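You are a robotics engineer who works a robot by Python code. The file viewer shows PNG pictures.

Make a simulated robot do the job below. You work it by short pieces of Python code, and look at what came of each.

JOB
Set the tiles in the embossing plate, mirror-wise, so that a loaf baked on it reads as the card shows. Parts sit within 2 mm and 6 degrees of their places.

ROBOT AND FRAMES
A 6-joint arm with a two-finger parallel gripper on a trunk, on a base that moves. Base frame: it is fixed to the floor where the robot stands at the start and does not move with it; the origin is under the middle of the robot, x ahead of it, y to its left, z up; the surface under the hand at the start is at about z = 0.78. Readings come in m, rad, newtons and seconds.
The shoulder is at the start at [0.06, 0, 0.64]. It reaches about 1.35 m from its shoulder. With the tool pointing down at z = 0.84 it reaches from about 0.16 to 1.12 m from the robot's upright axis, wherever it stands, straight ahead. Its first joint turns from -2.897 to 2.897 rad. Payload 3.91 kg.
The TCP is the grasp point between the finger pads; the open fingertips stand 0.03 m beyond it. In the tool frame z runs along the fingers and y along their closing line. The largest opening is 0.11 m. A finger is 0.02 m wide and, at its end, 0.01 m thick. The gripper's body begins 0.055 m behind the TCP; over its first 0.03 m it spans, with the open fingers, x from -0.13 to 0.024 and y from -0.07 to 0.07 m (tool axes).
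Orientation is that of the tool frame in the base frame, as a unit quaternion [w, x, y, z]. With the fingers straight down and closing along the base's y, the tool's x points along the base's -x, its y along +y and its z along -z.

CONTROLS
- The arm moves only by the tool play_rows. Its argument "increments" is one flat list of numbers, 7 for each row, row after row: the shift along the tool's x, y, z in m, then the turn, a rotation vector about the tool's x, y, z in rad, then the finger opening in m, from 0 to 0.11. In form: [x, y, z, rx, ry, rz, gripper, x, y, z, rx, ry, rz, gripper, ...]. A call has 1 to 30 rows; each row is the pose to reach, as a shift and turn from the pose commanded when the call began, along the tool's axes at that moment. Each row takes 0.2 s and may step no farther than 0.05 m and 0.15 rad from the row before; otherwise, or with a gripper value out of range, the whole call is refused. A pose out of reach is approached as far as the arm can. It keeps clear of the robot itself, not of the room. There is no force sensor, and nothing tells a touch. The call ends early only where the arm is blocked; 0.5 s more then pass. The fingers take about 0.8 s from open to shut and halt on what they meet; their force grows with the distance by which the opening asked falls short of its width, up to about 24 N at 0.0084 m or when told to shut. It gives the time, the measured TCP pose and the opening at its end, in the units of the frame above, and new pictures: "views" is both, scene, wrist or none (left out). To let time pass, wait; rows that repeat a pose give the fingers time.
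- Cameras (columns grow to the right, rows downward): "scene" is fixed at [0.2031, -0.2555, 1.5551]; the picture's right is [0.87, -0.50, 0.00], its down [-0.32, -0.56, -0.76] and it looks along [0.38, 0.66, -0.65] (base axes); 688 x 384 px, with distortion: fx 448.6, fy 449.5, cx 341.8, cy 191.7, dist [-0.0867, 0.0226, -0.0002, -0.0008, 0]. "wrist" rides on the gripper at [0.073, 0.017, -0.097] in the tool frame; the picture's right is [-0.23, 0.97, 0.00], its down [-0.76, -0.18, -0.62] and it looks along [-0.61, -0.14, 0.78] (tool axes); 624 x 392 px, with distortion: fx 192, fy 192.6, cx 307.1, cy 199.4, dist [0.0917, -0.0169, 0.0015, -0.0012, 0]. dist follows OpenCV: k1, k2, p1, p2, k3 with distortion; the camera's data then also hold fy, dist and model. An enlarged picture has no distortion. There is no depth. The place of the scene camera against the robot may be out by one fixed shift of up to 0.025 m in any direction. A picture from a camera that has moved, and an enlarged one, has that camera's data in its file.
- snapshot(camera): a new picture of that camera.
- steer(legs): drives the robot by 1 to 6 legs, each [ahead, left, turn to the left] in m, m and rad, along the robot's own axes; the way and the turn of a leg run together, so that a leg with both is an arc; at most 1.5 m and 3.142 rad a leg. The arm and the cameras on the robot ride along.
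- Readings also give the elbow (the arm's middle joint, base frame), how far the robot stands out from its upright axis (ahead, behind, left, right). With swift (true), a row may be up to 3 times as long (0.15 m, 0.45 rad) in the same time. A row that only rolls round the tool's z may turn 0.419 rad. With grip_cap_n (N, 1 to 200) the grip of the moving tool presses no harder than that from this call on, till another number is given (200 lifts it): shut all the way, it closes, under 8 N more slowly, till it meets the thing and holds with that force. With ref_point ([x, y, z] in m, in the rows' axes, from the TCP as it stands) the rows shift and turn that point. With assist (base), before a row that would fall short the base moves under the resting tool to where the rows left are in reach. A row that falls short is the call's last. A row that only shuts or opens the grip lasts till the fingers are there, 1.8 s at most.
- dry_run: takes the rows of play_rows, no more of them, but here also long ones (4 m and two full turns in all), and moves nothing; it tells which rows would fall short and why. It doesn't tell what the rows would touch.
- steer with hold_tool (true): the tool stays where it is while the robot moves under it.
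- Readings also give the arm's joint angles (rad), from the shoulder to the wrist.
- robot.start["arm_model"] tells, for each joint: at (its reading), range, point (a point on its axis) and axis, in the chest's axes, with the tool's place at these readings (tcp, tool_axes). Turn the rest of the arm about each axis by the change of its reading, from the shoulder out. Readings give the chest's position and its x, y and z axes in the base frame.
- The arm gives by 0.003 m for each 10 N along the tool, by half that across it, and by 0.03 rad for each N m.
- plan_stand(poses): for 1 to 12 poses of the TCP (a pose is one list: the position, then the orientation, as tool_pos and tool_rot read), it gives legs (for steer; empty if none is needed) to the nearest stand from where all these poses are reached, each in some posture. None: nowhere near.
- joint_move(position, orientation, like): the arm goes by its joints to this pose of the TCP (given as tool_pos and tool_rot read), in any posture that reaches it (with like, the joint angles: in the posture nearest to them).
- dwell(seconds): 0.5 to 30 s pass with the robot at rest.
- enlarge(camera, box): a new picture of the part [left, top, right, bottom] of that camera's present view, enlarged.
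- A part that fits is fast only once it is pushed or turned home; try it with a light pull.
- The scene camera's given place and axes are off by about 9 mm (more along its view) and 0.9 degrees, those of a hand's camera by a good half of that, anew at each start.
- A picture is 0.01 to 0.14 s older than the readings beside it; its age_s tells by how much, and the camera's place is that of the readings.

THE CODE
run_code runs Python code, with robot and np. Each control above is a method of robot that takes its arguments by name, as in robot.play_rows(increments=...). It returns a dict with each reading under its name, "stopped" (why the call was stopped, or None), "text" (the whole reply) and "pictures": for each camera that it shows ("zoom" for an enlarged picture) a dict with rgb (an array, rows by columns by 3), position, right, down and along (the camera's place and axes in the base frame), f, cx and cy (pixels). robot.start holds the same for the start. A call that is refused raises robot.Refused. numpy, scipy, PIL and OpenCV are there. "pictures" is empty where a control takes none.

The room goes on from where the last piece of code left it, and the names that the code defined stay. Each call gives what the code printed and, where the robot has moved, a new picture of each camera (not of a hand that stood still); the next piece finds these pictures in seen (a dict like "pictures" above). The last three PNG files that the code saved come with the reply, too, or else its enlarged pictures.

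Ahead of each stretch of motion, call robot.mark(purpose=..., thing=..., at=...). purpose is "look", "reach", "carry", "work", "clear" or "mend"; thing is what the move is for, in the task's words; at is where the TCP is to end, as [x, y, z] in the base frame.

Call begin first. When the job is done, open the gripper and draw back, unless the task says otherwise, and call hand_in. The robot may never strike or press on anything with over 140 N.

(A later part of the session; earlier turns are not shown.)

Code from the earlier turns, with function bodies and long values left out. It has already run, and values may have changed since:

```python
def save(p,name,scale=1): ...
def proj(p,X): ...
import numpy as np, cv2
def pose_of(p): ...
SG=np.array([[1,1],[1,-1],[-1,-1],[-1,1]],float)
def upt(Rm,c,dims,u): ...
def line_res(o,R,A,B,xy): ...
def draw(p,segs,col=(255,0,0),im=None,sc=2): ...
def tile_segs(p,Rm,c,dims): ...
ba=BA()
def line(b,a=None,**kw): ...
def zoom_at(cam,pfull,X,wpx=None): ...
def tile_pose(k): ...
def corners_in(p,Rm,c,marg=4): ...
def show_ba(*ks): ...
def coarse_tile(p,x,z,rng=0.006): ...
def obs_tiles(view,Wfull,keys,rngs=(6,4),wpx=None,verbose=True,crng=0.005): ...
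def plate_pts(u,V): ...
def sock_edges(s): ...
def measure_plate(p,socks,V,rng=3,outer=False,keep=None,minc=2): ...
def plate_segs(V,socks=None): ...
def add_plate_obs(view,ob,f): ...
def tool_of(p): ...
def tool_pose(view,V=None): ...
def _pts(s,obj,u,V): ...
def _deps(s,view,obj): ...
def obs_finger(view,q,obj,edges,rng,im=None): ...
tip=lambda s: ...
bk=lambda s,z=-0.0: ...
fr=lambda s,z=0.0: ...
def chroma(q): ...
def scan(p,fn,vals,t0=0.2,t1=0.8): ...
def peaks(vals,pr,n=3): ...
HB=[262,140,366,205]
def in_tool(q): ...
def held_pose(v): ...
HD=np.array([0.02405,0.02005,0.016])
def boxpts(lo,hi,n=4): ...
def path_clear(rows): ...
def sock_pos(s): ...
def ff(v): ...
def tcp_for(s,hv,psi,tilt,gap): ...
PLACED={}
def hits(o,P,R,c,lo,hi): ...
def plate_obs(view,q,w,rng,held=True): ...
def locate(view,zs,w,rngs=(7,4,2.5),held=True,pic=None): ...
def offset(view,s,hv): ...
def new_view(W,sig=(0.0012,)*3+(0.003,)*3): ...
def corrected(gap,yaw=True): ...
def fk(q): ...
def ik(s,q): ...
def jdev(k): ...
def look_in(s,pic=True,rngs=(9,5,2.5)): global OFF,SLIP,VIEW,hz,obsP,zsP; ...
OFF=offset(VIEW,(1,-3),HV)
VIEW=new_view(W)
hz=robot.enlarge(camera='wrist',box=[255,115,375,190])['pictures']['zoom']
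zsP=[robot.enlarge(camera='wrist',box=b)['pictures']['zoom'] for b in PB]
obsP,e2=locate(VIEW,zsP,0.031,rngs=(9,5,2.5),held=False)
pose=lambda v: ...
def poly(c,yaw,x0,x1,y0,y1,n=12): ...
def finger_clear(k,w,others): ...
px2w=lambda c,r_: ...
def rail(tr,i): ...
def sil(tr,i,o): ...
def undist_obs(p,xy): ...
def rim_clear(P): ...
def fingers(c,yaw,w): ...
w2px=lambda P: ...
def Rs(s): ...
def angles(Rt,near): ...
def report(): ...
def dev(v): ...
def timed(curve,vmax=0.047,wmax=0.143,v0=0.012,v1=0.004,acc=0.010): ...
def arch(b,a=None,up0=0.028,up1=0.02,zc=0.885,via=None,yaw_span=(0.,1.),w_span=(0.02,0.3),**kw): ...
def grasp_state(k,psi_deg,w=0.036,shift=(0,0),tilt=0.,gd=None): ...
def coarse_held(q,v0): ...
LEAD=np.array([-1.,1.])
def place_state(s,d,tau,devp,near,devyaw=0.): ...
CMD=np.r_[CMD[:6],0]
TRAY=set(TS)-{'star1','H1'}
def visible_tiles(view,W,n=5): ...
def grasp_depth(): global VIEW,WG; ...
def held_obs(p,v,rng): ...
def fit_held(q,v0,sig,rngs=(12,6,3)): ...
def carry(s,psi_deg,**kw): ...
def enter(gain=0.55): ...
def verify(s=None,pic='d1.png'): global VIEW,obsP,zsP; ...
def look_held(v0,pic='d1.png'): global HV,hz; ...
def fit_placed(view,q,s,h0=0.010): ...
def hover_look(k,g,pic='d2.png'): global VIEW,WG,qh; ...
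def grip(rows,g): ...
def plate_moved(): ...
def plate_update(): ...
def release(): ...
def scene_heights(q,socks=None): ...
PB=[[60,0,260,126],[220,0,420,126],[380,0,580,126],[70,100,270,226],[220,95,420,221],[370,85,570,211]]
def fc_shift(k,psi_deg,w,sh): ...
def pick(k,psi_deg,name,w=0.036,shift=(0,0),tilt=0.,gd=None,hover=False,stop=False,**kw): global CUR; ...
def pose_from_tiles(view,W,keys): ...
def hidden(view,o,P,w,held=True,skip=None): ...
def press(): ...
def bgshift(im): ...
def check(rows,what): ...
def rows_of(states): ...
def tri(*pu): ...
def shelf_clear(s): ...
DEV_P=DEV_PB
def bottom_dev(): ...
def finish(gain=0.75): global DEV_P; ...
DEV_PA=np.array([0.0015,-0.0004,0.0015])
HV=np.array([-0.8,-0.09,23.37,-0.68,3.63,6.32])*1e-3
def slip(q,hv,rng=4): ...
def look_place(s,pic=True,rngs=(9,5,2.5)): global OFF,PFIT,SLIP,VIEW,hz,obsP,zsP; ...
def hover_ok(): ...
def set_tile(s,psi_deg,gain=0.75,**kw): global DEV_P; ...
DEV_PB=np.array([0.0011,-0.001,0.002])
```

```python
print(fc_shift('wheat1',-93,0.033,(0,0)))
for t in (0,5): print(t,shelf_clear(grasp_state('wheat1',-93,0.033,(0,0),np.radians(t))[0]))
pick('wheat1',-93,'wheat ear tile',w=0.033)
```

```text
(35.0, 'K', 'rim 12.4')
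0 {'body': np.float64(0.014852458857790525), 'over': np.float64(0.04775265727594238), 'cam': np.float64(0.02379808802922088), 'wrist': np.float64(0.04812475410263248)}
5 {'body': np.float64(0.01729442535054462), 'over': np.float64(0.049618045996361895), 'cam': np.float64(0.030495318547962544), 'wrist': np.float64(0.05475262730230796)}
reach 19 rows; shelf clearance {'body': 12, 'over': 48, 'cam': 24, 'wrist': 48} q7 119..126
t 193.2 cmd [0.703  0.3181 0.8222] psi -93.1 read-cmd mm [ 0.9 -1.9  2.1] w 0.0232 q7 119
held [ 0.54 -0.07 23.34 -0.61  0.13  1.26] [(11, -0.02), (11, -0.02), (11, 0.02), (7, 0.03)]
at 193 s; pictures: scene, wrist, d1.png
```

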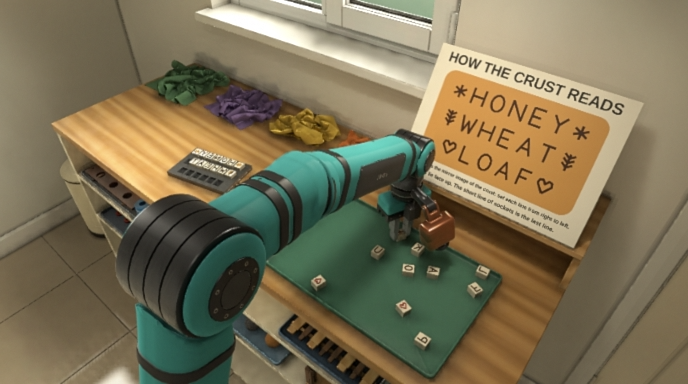

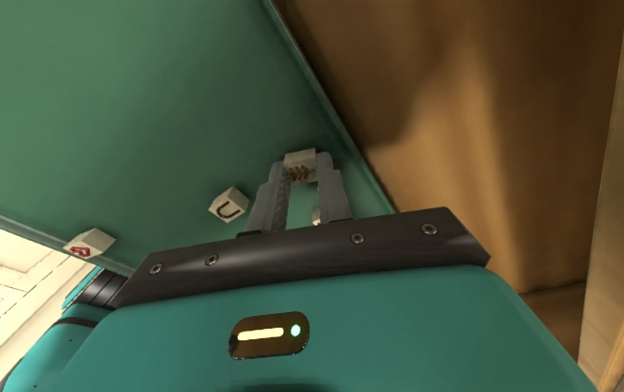

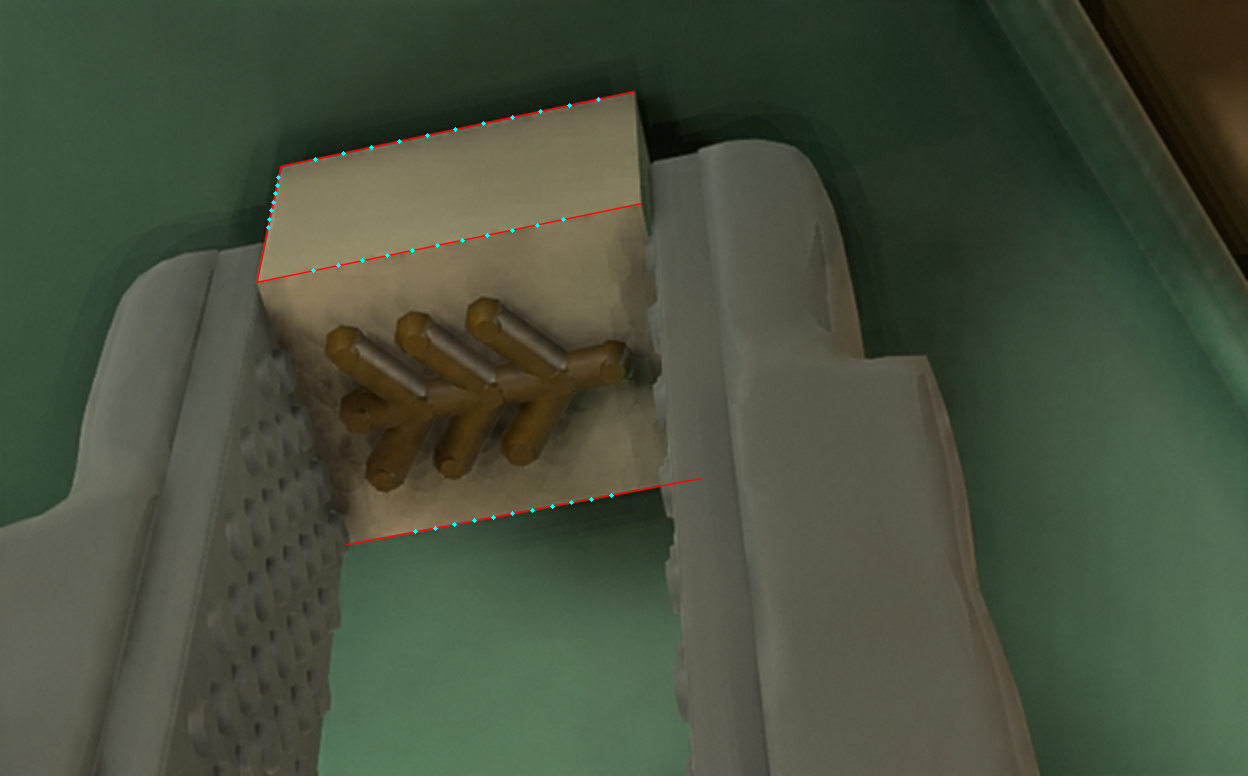

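```python
set_tile((0,3),124,wmax=0.147)
```

```text
plate shift mm, mrad [-0.05  0.03  0.18] total [2.03 2.05 0.11] 257 res 0.06 True
top mm, side mm, turn deg: {'A1': (10.0, 0.4, -0.0, 36), 'T': (10.0, -0.0, -0.1, 36)}
carry 30 rows; shelf clearance {'body': 12, 'over': 31, 'cam': 32, 'wrist': 57} q7 -51..119
t 200.0 cmd [0.3533 0.8598 0.8331] psi 123.5 read-cmd mm [-0.4 -1.2  1.9] w 0.0232 q7 -51
w61 slip px [0.61, 0.24] plate fit (254, 0.09, 0.95) dev [ 1.43 -0.68  1.93] [0.6 0.8 1.4]
   OFFSET mm [ 0.89 -0.33  3.92] mrad [-34.  -34.6   1.4]
t 201.8 cmd [0.3521 0.8598 0.8255] psi 123.5 read-cmd mm [ 0.4 -1.9  2.5] w 0.0232 q7 -51
hover dev [ 1.4  -0.66  1.92]
w62 slip px [0.51, 0.25] plate fit (265, 0.11, 0.94) dev [ 1.56 -0.96  2.22] [ 2.  -0.3  0.5]
   OFFSET mm [-0.17  0.05 -3.33] mrad [-33.4 -36.3   0.5]
t 202.6 cmd [0.354  0.8592 0.8219] psi 123.5 read-cmd mm [ 0.7 -1.   3.5] w 0.0232 q7 -52
w63 slip px [0.59, 0.24] plate fit (258, 0.08, 1.0) dev [ 1.53 -0.91  3.11] [ 3.  -0.5  0.7]
   OFFSET mm [-0.24 -0.06 -6.13] mrad [ 2.2 -2.1  0.7]
t 204.1 cmd [0.354  0.8592 0.8395] psi 123.5 read-cmd mm [-0.7 -0.4  3. ] w 0.0304 q7 -52
at 204 s; pictures: scene, wrist, d1.png, d3.png, d2.png
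```

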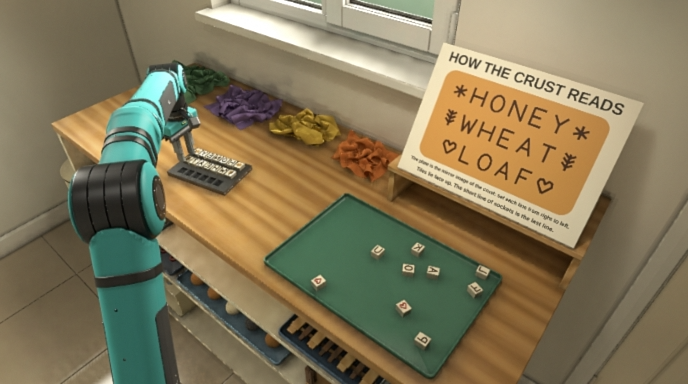

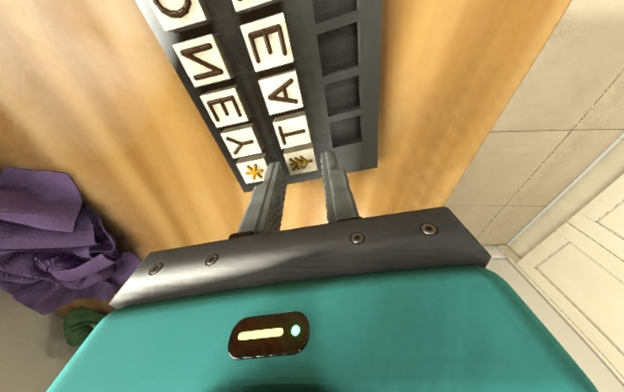

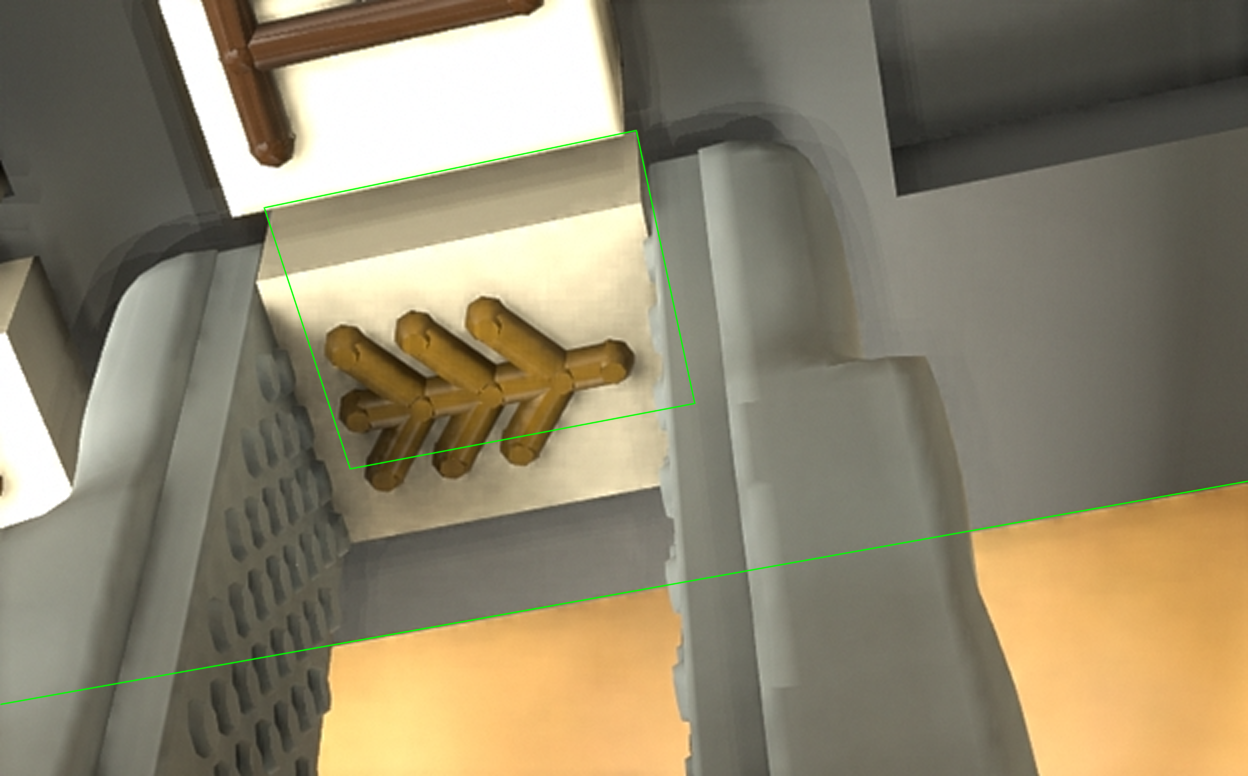

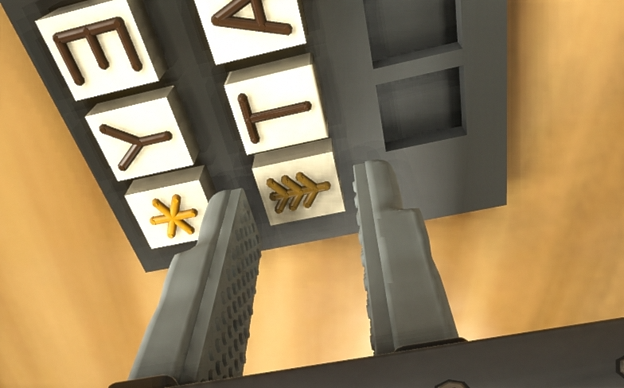

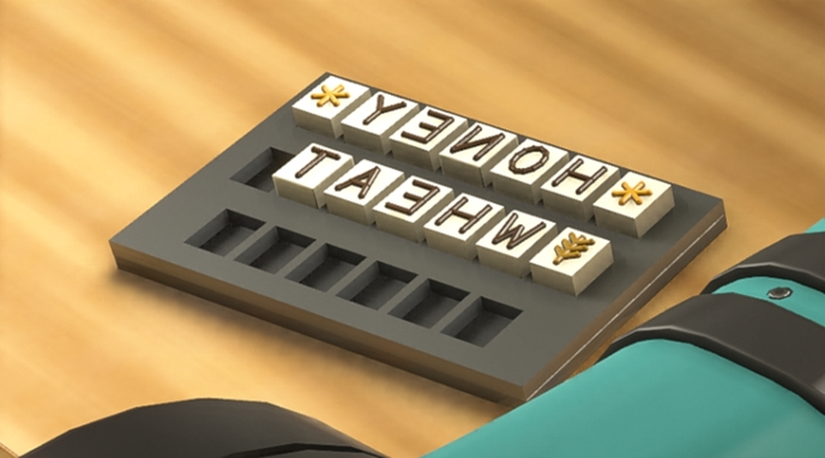

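```python
pick('heart2',98,'heart tile',w=0.030,gd=0.0245)
set_tile((-1,-2.5),-57,wmax=0.147)
```

```text
reach 18 rows; shelf clearance {'body': 192, 'over': 205, 'cam': 293, 'wrist': 248} q7 -63..-52
t 208.8 cmd [0.4738 0.2904 0.8234] psi 98.3 read-cmd mm [ 1.6 -1.4  1.8] w 0.023 q7 -64
held [-0.97 -0.09 23.59  0.03 -1.3   1.66] [(11, -0.0), (11, -0.0), (11, -0.0), (7, -0.03)]
plate shift mm, mrad [ 0.04  0.01 -0.3 ] total [ 2.06  2.06 -0.18] 257 res 0.05 True
top mm, side mm, turn deg: {'T': (10.0, 0.0, -0.0, 36), 'wheat1': (9.8, -0.0, 0.0, 36)}
carry 23 rows; shelf clearance {'body': 200, 'over': 182, 'cam': 302, 'wrist': 256} q7 -63..123
t 213.9 cmd [0.3952 0.723  0.8338] psi -56.5 read-cmd mm [ 0.5 -0.8  0.5] w 0.023 q7 123
w64 slip px [-0.75, -0.61] plate fit (273, 0.1, 0.95) dev [ 0.45 -0.47 -0.01] [2.6 3.9 4.1]
   OFFSET mm [-0.53  0.24  2.48] mrad [-30.5 -33.2   4.1]
t 214.4 cmd [0.3961 0.7229 0.8336] psi -56.5 read-cmd mm [-0.6 -1.2  1.9] w 0.023 q7 123
w65 slip px [-0.72, -0.6] plate fit (271, 0.09, 0.96) dev [ 0.13 -0.13  0.62] [1.6 3.9 4.6]
   OFFSET mm [0.11 0.14 2.87] mrad [-31.3 -32.6   4.6]
t 216.2 cmd [0.3954 0.7229 0.8272] psi -56.5 read-cmd mm [ 0.1 -1.2  2.6] w 0.023 q7 123
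hover dev [-0.02 -0.05  0.61]
w66 slip px [-0.71, -0.64] plate fit (262, 0.1, 0.95) dev [ 0.77 -0.34  1.26] [1.7 4.  4.5]
   OFFSET mm [-0.04  0.03 -2.89] mrad [-31.2 -32.6   4.5]
t 217.1 cmd [0.3974 0.7223 0.8236] psi -56.5 read-cmd mm [-0.8 -1.   3.3] w 0.023 q7 121
w67 slip px [-0.72, -0.62] plate fit (254, 0.1, 1.0) dev [ 0.45 -0.03  1.71] [ 2.  -1.8  3.9]
   OFFSET mm [-0.05  0.14 -6.13] mrad [ 0.7 -2.6  3.9]
t 218.7 cmd [0.3974 0.7223 0.8412] psi -56.5 read-cmd mm [-0.5 -0.7  4. ] w 0.03 q7 121
at 219 s; pictures: scene, wrist, d1.png, d3.png, d2.png
```

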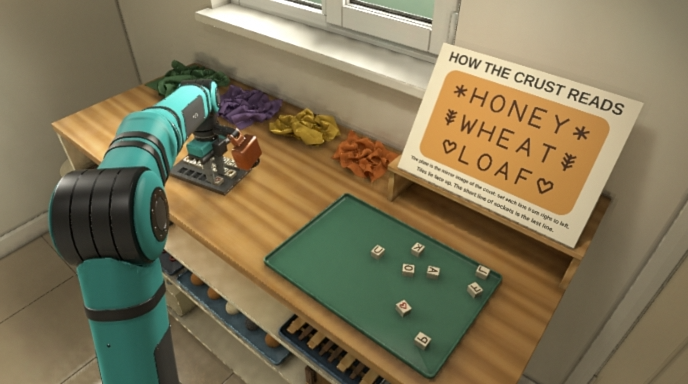

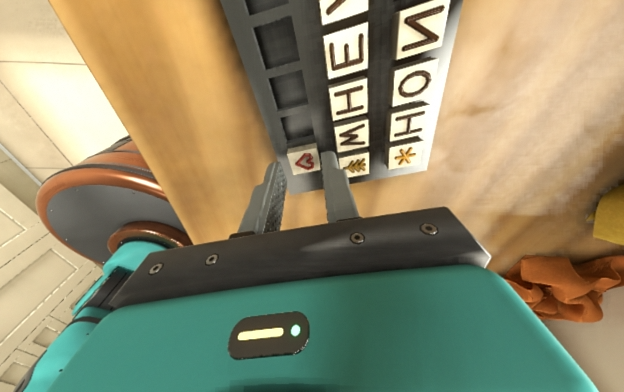

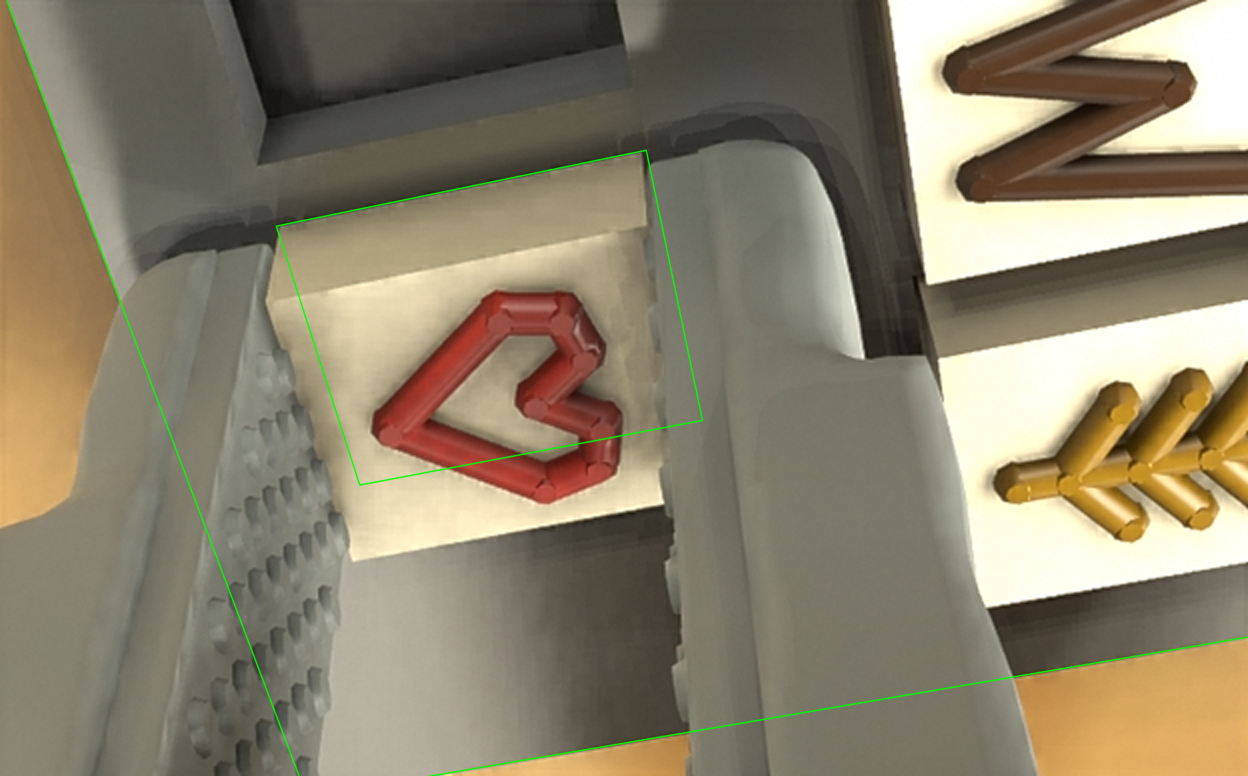

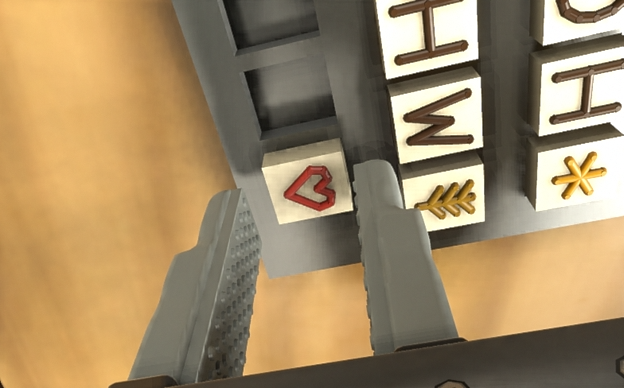

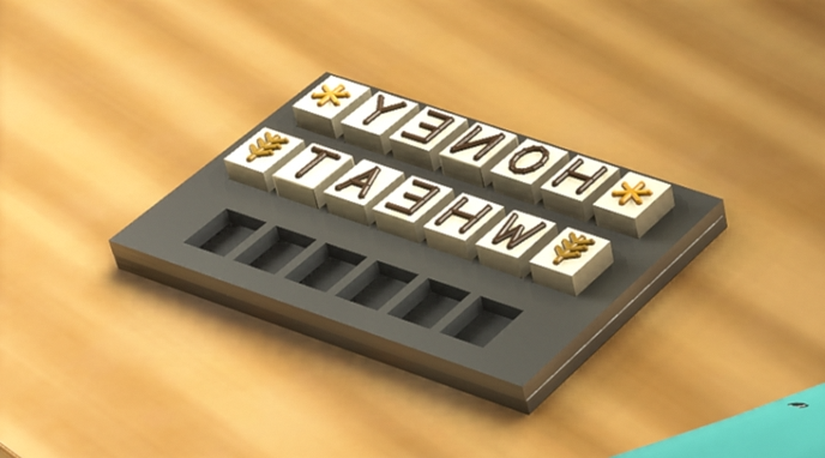

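```python
DEV_PA=np.array([0.0009,-0.0003,0.0011])
def hover_look(k,g,pic='d2.png'):
    global VIEW,WG,qh
    WG=robot.snapshot(camera='wrist')['pictures']['wrist']; VIEW=new_view(WG)
    p=ba.fix(VIEW,WG); o=p['position']; keys=[]
    for j in TRAY-{k}:
        Rm,c=tile_pose(j); P=upt(Rm,c,HD,np.c_[SG,np.zeros(4)]); uv=proj(p,P)
        if uv[:,0].min()>8 and uv[:,0].max()<616 and uv[:,1].min()>8 and uv[:,1].max()<330 and np.linalg.norm(c-o)<0.36: keys.append(j)
    pose_from_tiles(VIEW,WG,keys+[k])
    Rm,c=tile_pose(k); qh=zoom_at('wrist',ba.fix(VIEW,WG),c,130); p=ba.fix(VIEW,qh); save(draw(p,tile_segs(p,Rm,c,HD)),pic)
    return tool_pose(VIEW)[0]-CMD[:3]
print(fc_shift('L',-155,0.033,(0,0)),shelf_clear(grasp_state('L',-155,0.033,(0,0),np.radians(12),0.0245)[0]))
pick('L',-155,'L tile',w=0.033,tilt=np.radians(12),gd=0.0245,hover=True,stop=True,via=[[0.66,0.22]])
b=robot.enlarge(camera='scene',box=[420,180,580,310])['pictures']['zoom']; save(b,'d3.png',1.5)
```

```text
(32.7, 'F', 'rim 7.5') {'body': np.float64(0.043596031621065186), 'over': np.float64(0.10872178876049152), 'cam': np.float64(0.01834802997898314), 'wrist': np.float64(0.07458939738564448)}
reach 21 rows; shelf clearance {'body': 44, 'over': 109, 'cam': 18, 'wrist': 75} q7 122..162
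t 223.6 cmd [0.7885 0.1308 0.8359] psi -154.3 read-cmd mm [ 1.1 -2.2  1.2] w 0.033 q7 161
w68 ['U', 'K'] res 0.05 dev [ 0.61 -1.86  0.33] [ 0.2 -0.1  2.4]
at 224 s; pictures: scene, wrist, d2.png, d3.png
```

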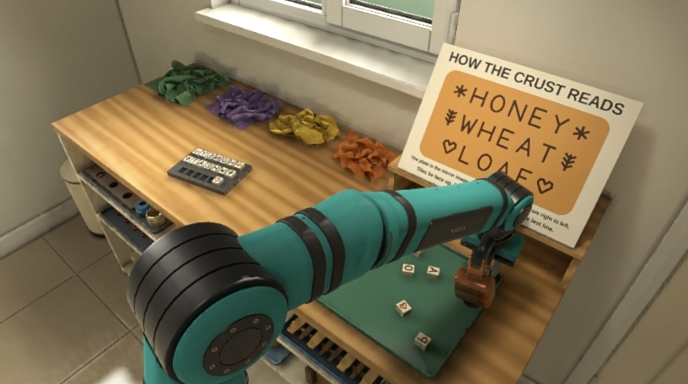

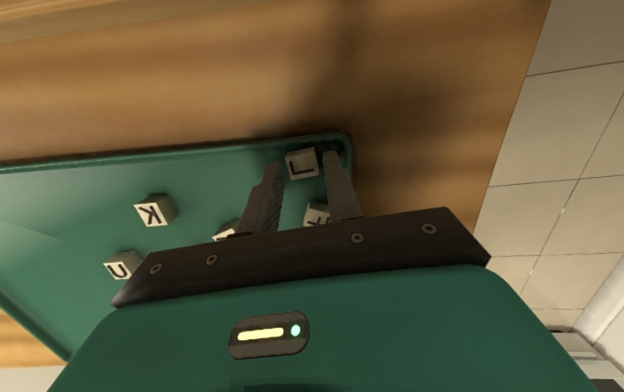

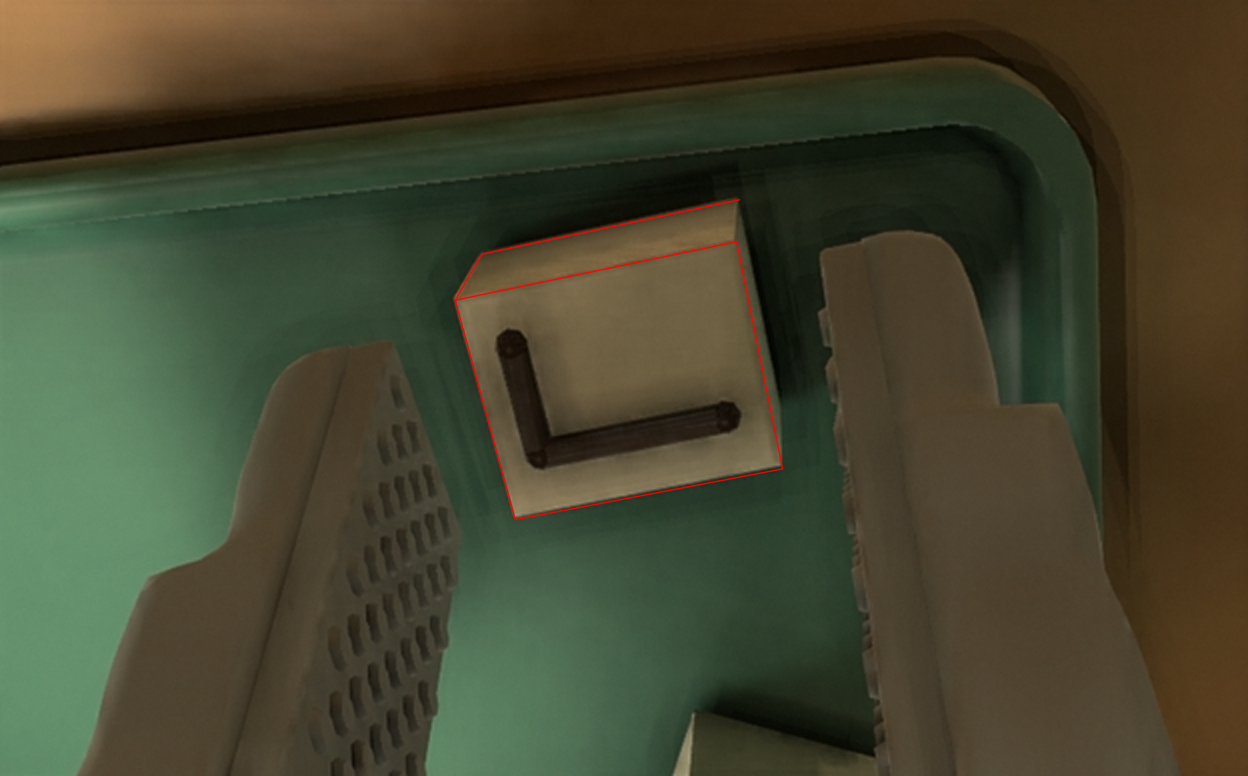

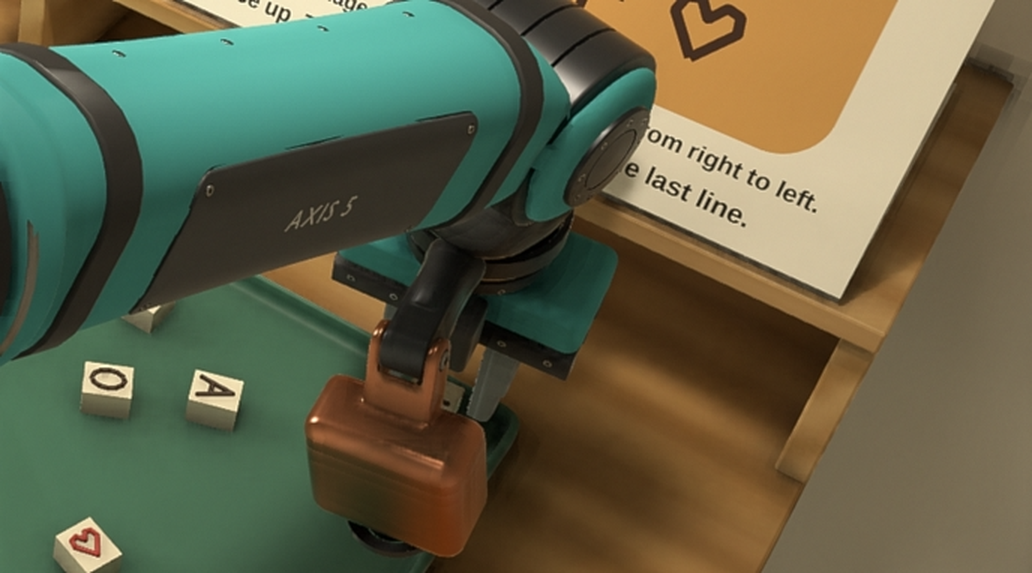

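```python
g=CUR['g']
grip(line(g,v0=0.005,v1=0.003,acc=0.003),g)
```

```text
t 225.3 cmd [0.7883 0.1318 0.8229] psi -154.3 read-cmd mm [ 1.6 -1.2  1.1] w 0.0233 q7 161
held [  -0.39   -0.09   23.86    0.4  -206.54   -0.75] [(11, -0.04), (11, 0.03), (11, -0.03), (7, -0.09)]
at 225 s; pictures: scene, wrist, d1.png
```

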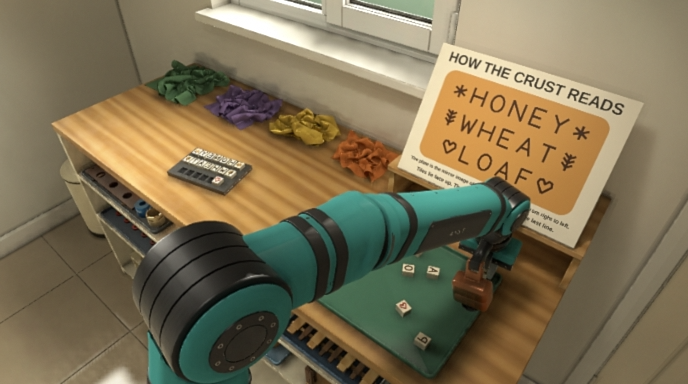

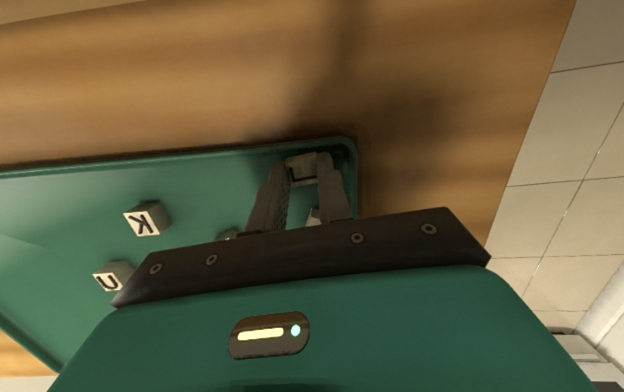

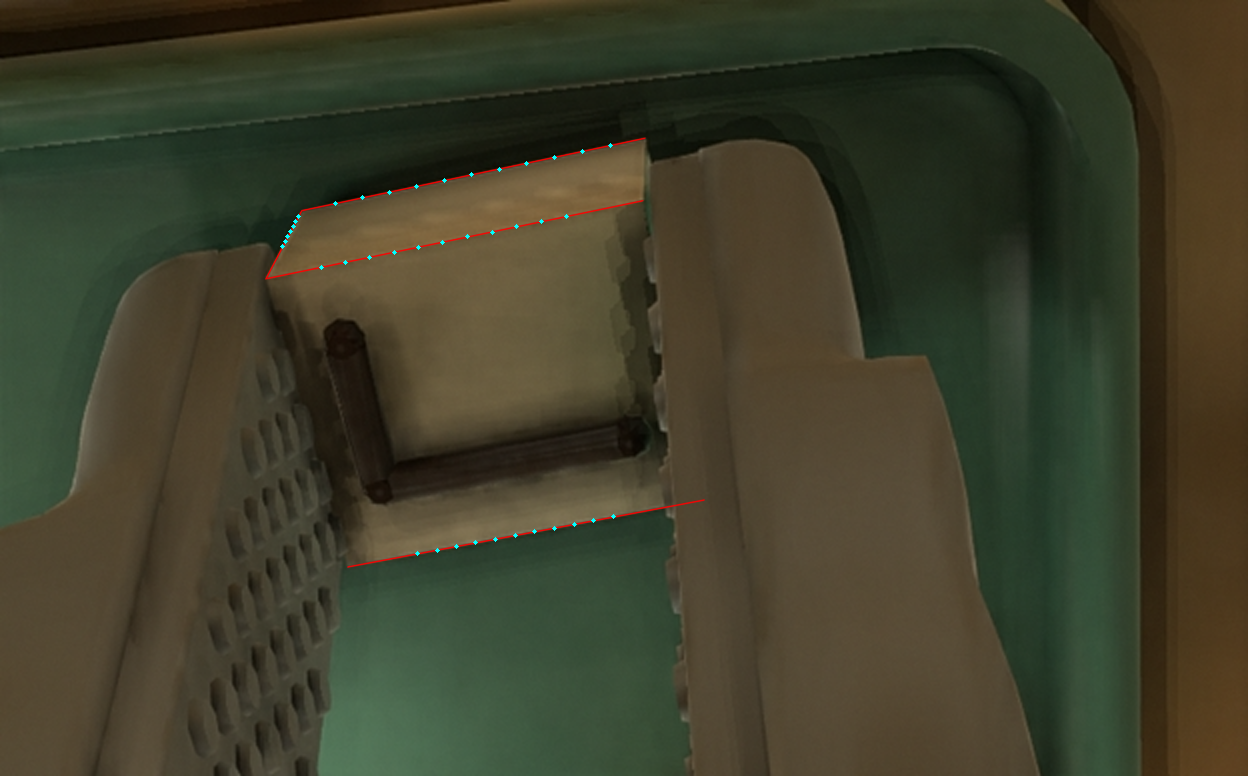

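```python
set_tile((-1,-1.5),-57)
```

```text
plate shift mm, mrad [0.11 0.06 0.77] total [2.18 2.12 0.59] 201 res 0.05 True
top mm, side mm, turn deg: {'wheat1': (9.8, -0.0, -0.0, 36), 'heart2': (10.1, -0.2, 0.1, 36)}
carry 21 rows; shelf clearance {'body': 50, 'over': 113, 'cam': 26, 'wrist': 83} q7 117..162
t 230.2 cmd [0.3852 0.7392 0.8343] psi -56.2 read-cmd mm [ 1.4 -0.   1.5] w 0.0233 q7 118
w69 slip px [1.29, -1.64] plate fit (240, 0.1, 0.91) dev [1.51 0.25 0.85] [ 1.3  1.7 -3.9]
   OFFSET mm [ 1.25 -0.25  3.76] mrad [-33.  -34.1  -3.9]
HOVER OFF
at 230 s; pictures: scene, wrist, d2.png, d1.png
```

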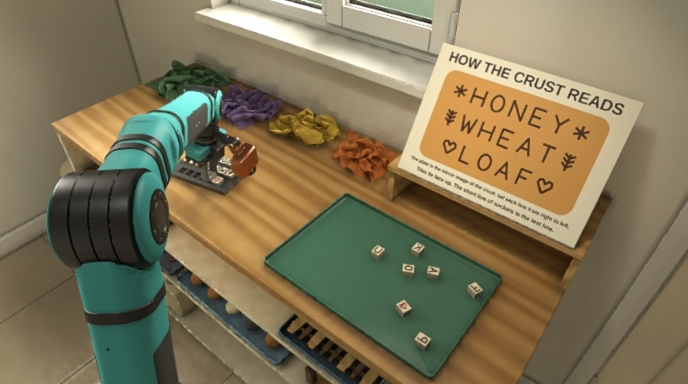

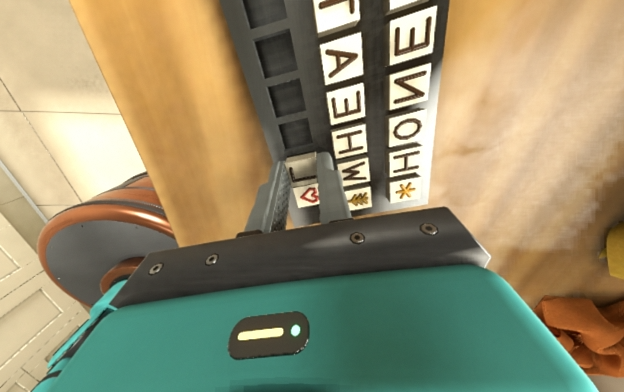

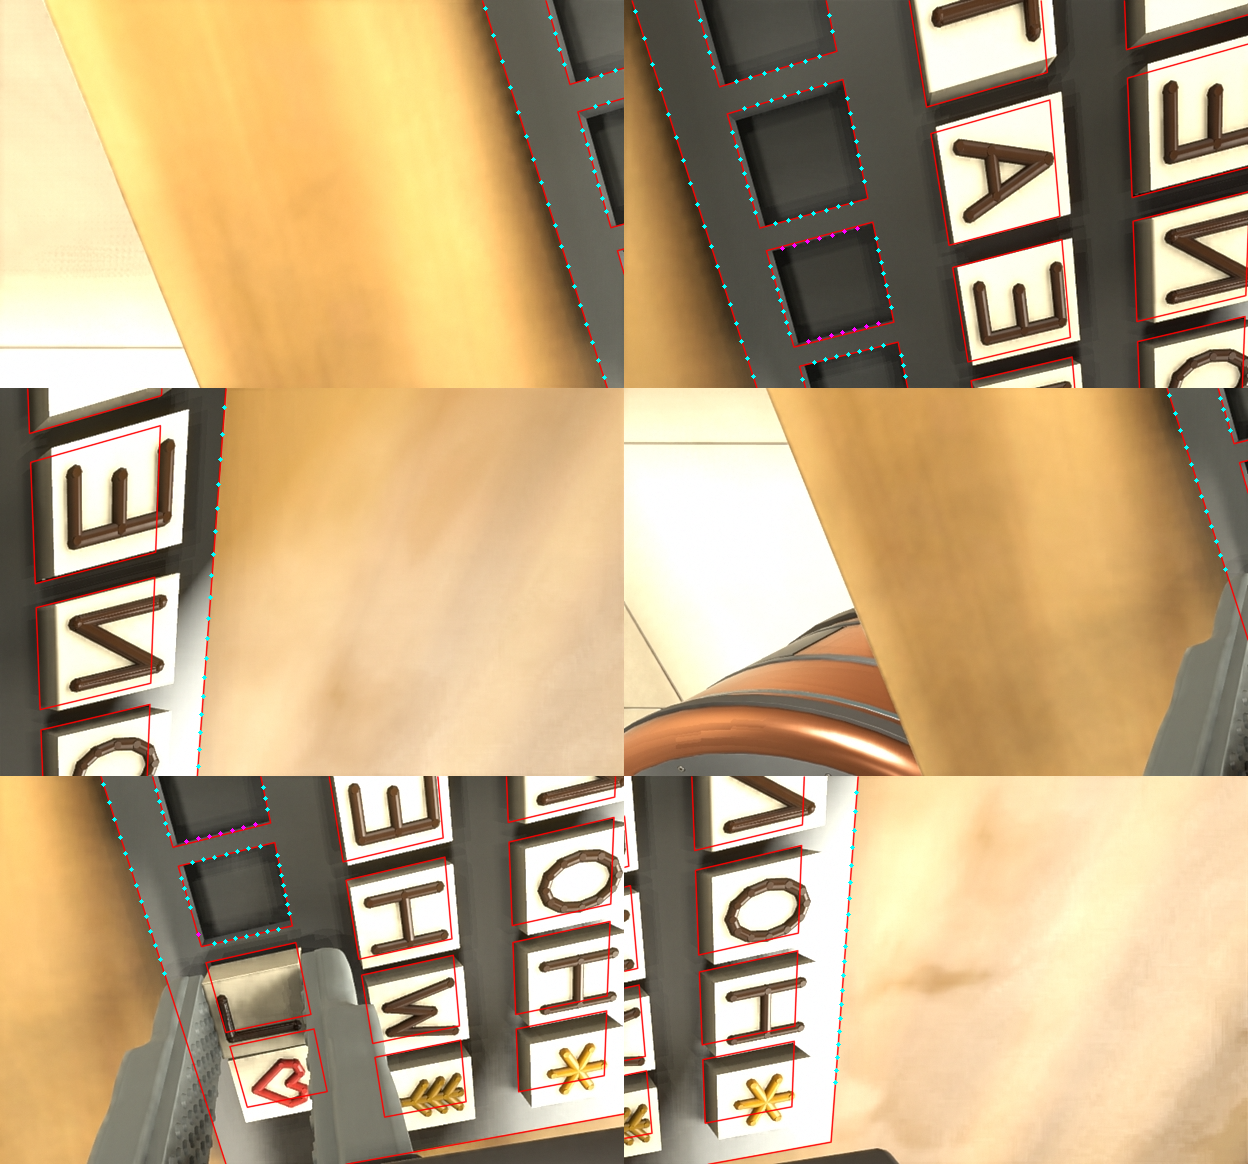

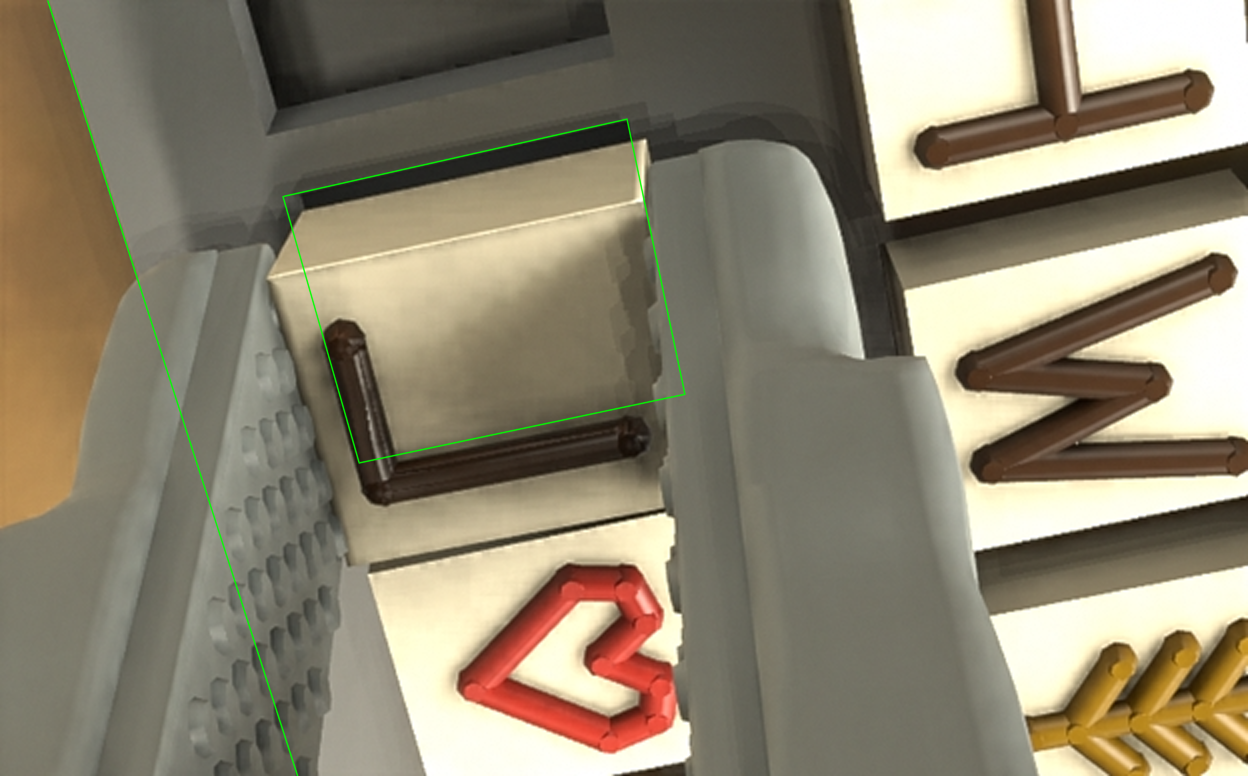

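```python
def slip(q,hv,rng=4,idx=(0,1,2,3)):
    p=in_tool(q); ob=held_obs(p,hv,rng); Rm,c=held_pose(hv)
    r=p['f']*line_res(*pose_of(p),upt(Rm,c,HD,ob[:,:3]),upt(Rm,c,HD,ob[:,3:6]),ob[:,6:8])
    return [round(float(np.median(r[ob[:,8]==i])),2) if (ob[:,8]==i).any() else None for i in idx]
def hover_ok():
    sl=[abs(a) for a in SLIP[:3] if a is not None]
    return np.linalg.norm(OFF[0][:2]+0.00045*LEAD)<0.003 and abs(OFF[0][2]-0.004)<0.003 and abs(OFF[1][2])<0.015 and len(sl) and min(sl)<1.0 and PFIT[2]>0.85 and PFIT[0]>100
SLIP=slip(hz,HV); print(SLIP)
if hover_ok(): finish()
```

```text
[1.29, -1.64, -0.31, 0.18]
t 232.3 cmd [0.3838 0.739  0.8268] psi -56.2 read-cmd mm [ 0.7 -1.5  2. ] w 0.0233 q7 118
hover dev [1.46 0.3  0.86]
w70 slip px [1.22, -0.24, -2.33, 0.24] plate fit (226, 0.11, 0.94) dev [ 1.8  -0.45  1.08] [ 1.6  0.9 -4. ]
   OFFSET mm [-0.21 -0.4  -3.44] mrad [-33.1 -35.   -4. ]
t 233.2 cmd [0.3857 0.7383 0.823 ] psi -56.6 read-cmd mm [ 0.2 -1.   4.3] w 0.0233 q7 116
w71 slip px [1.24, -0.16, -1.04, 0.4] plate fit (227, 0.09, 0.94) dev [ 1.5  -0.48  2.5 ] [ 4.7 -2.9 -1.6]
   OFFSET mm [-0.39 -0.43 -5.71] mrad [ 2.3 -5.  -1.6]
t 234.7 cmd [0.3857 0.7383 0.8406] psi -56.6 read-cmd mm [ 0.3 -1.1  2.1] w 0.0303 q7 116
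at 235 s; pictures: scene, wrist, d1.png, d3.png
```

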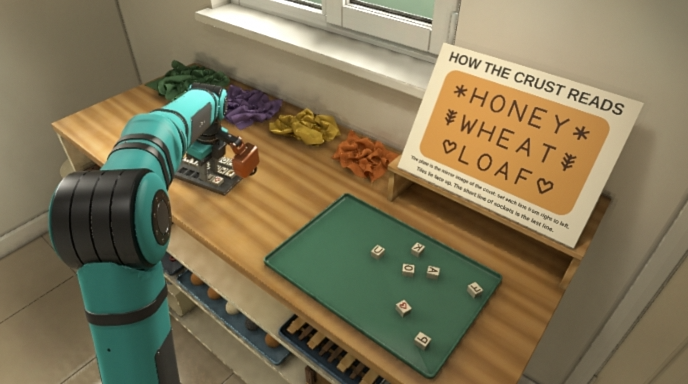

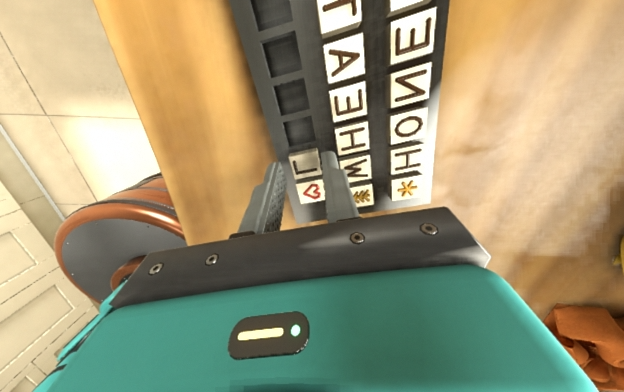

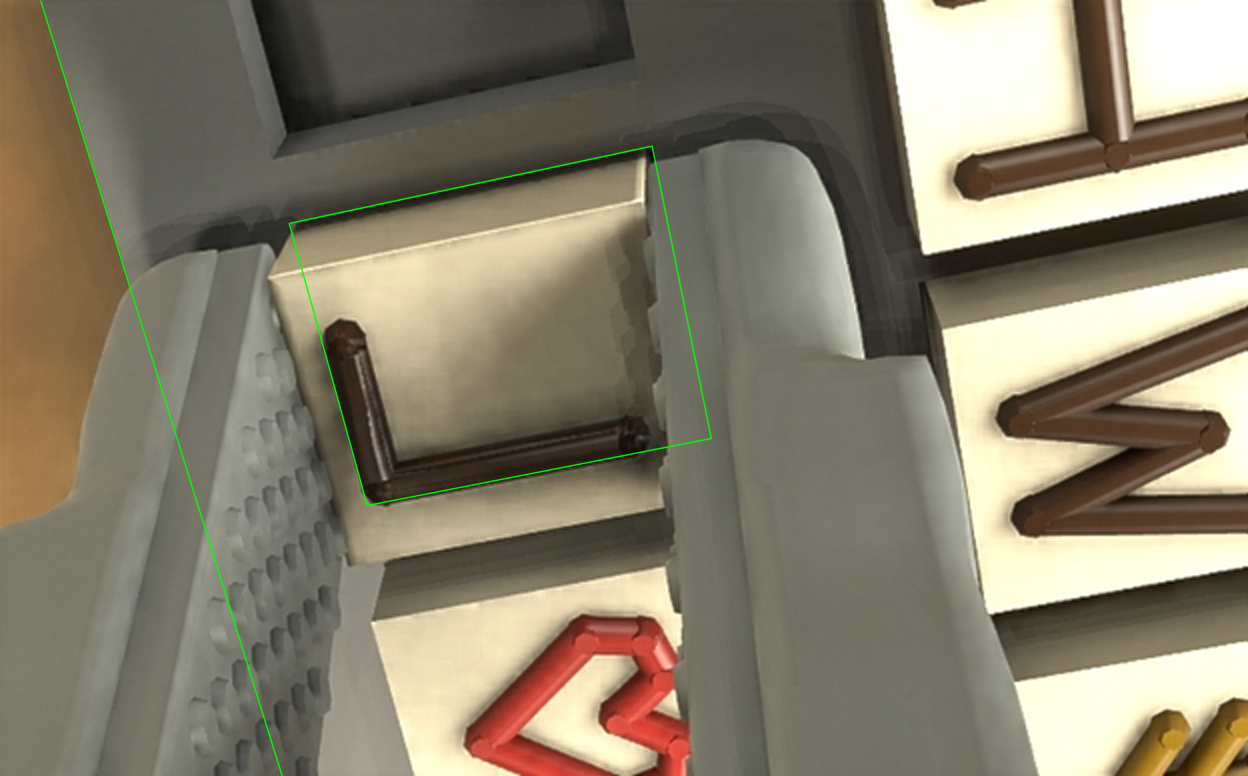

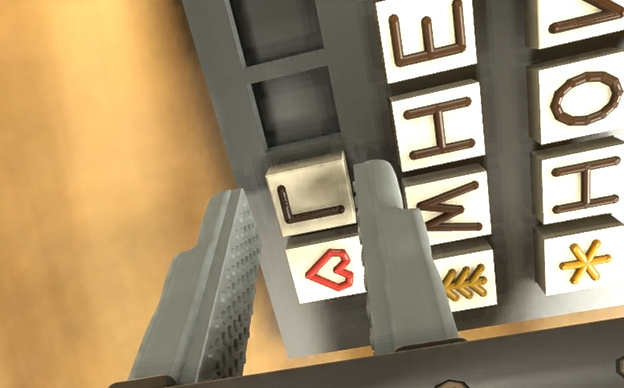

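```python
DEV_PA=np.array([0.0011,-0.0002,0.0011])
print(fc_shift('O1',-131,0.036,(0,0)))
pick('O1',-131,'O tile')
set_tile((-1,-0.5),-57)
```

```text
(11.6, 'A2', 'rim 94.5')
reach 19 rows; shelf clearance {'body': 88, 'over': 156, 'cam': 67, 'wrist': 113} q7 116..151
t 239.7 cmd [0.6573 0.2213 0.8222] psi -130.3 read-cmd mm [-0.2 -2.3  1.9] w 0.0232 q7 151
held [ 0.52 -0.07 23.24 -0.76 -2.75  2.27] [(11, 0.03), (11, -0.03), (11, 0.02), (7, 0.02)]
plate shift mm, mrad [-0.12 -0.21 -0.87] total [ 2.06  1.91 -0.28] 173 res 0.04 True
top mm, side mm, turn deg: {'heart2': (10.1, -0.2, 0.2, 36), 'L': (9.8, 0.3, 0.2, 36)}
carry 18 rows; shelf clearance {'body': 94, 'over': 164, 'cam': 75, 'wrist': 121} q7 126..151
t 243.7 cmd [0.3689 0.763  0.8339] psi -56.5 read-cmd mm [-0.3 -3.   2.5] w 0.0232 q7 126
w72 slip px [-0.04, 0.22, 0.05, 0.02] plate fit (209, 0.09, 1.0) dev [ 0.38 -1.98  1.02] [-3.5 -0.7  1.4]
   OFFSET mm [-1.18 -1.67  3.92] mrad [-38.2 -33.6   1.5]
t 244.3 cmd [0.3695 0.7644 0.8327] psi -56.5 read-cmd mm [-0.3 -1.7  1.8] w 0.0232 q7 126
w73 slip px [-0.03, 0.35, 0.03, 0.04] plate fit (203, 0.08, 0.99) dev [ 0.38 -1.29  1.47] [-3.7 -0.6  1.1]
   OFFSET mm [ 0.38 -0.29  3.13] mrad [-38.3 -33.4   1.2]
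t 245.9 cmd [0.3685 0.7645 0.8261] psi -56.5 read-cmd mm [ 0.1 -2.2  2.4] w 0.0232 q7 126
hover dev [ 0.41 -1.43  1.47]
w74 slip px [-0.03, -0.21, -1.55, -0.1] plate fit (192, 0.09, 0.97) dev [ 1.08 -1.16  1.79] [-6.4 -1.9  0.3]
   OFFSET mm [ 0.29 -0.02 -3.11] mrad [-41.3 -33.    0.4]
t 246.7 cmd [0.3704 0.7639 0.8225] psi -56.4 read-cmd mm [-0.1 -0.3  3.5] w 0.0232 q7 124
w75 slip px [0.02, -0.19, None, -0.09] plate fit (207, 0.09, 0.94) dev [ 0.87 -1.27  2.4 ] [ 2.8 -5.2  1.5]
   OFFSET mm [ 0.26  0.04 -6.2 ] mrad [-0.5 -5.9  1.5]
t 248.2 cmd [0.3704 0.7639 0.8401] psi -56.4 read-cmd mm [ 0.1 -2.   3. ] w 0.0303 q7 124
at 248 s; pictures: scene, wrist, d1.png, d3.png, d2.png
```

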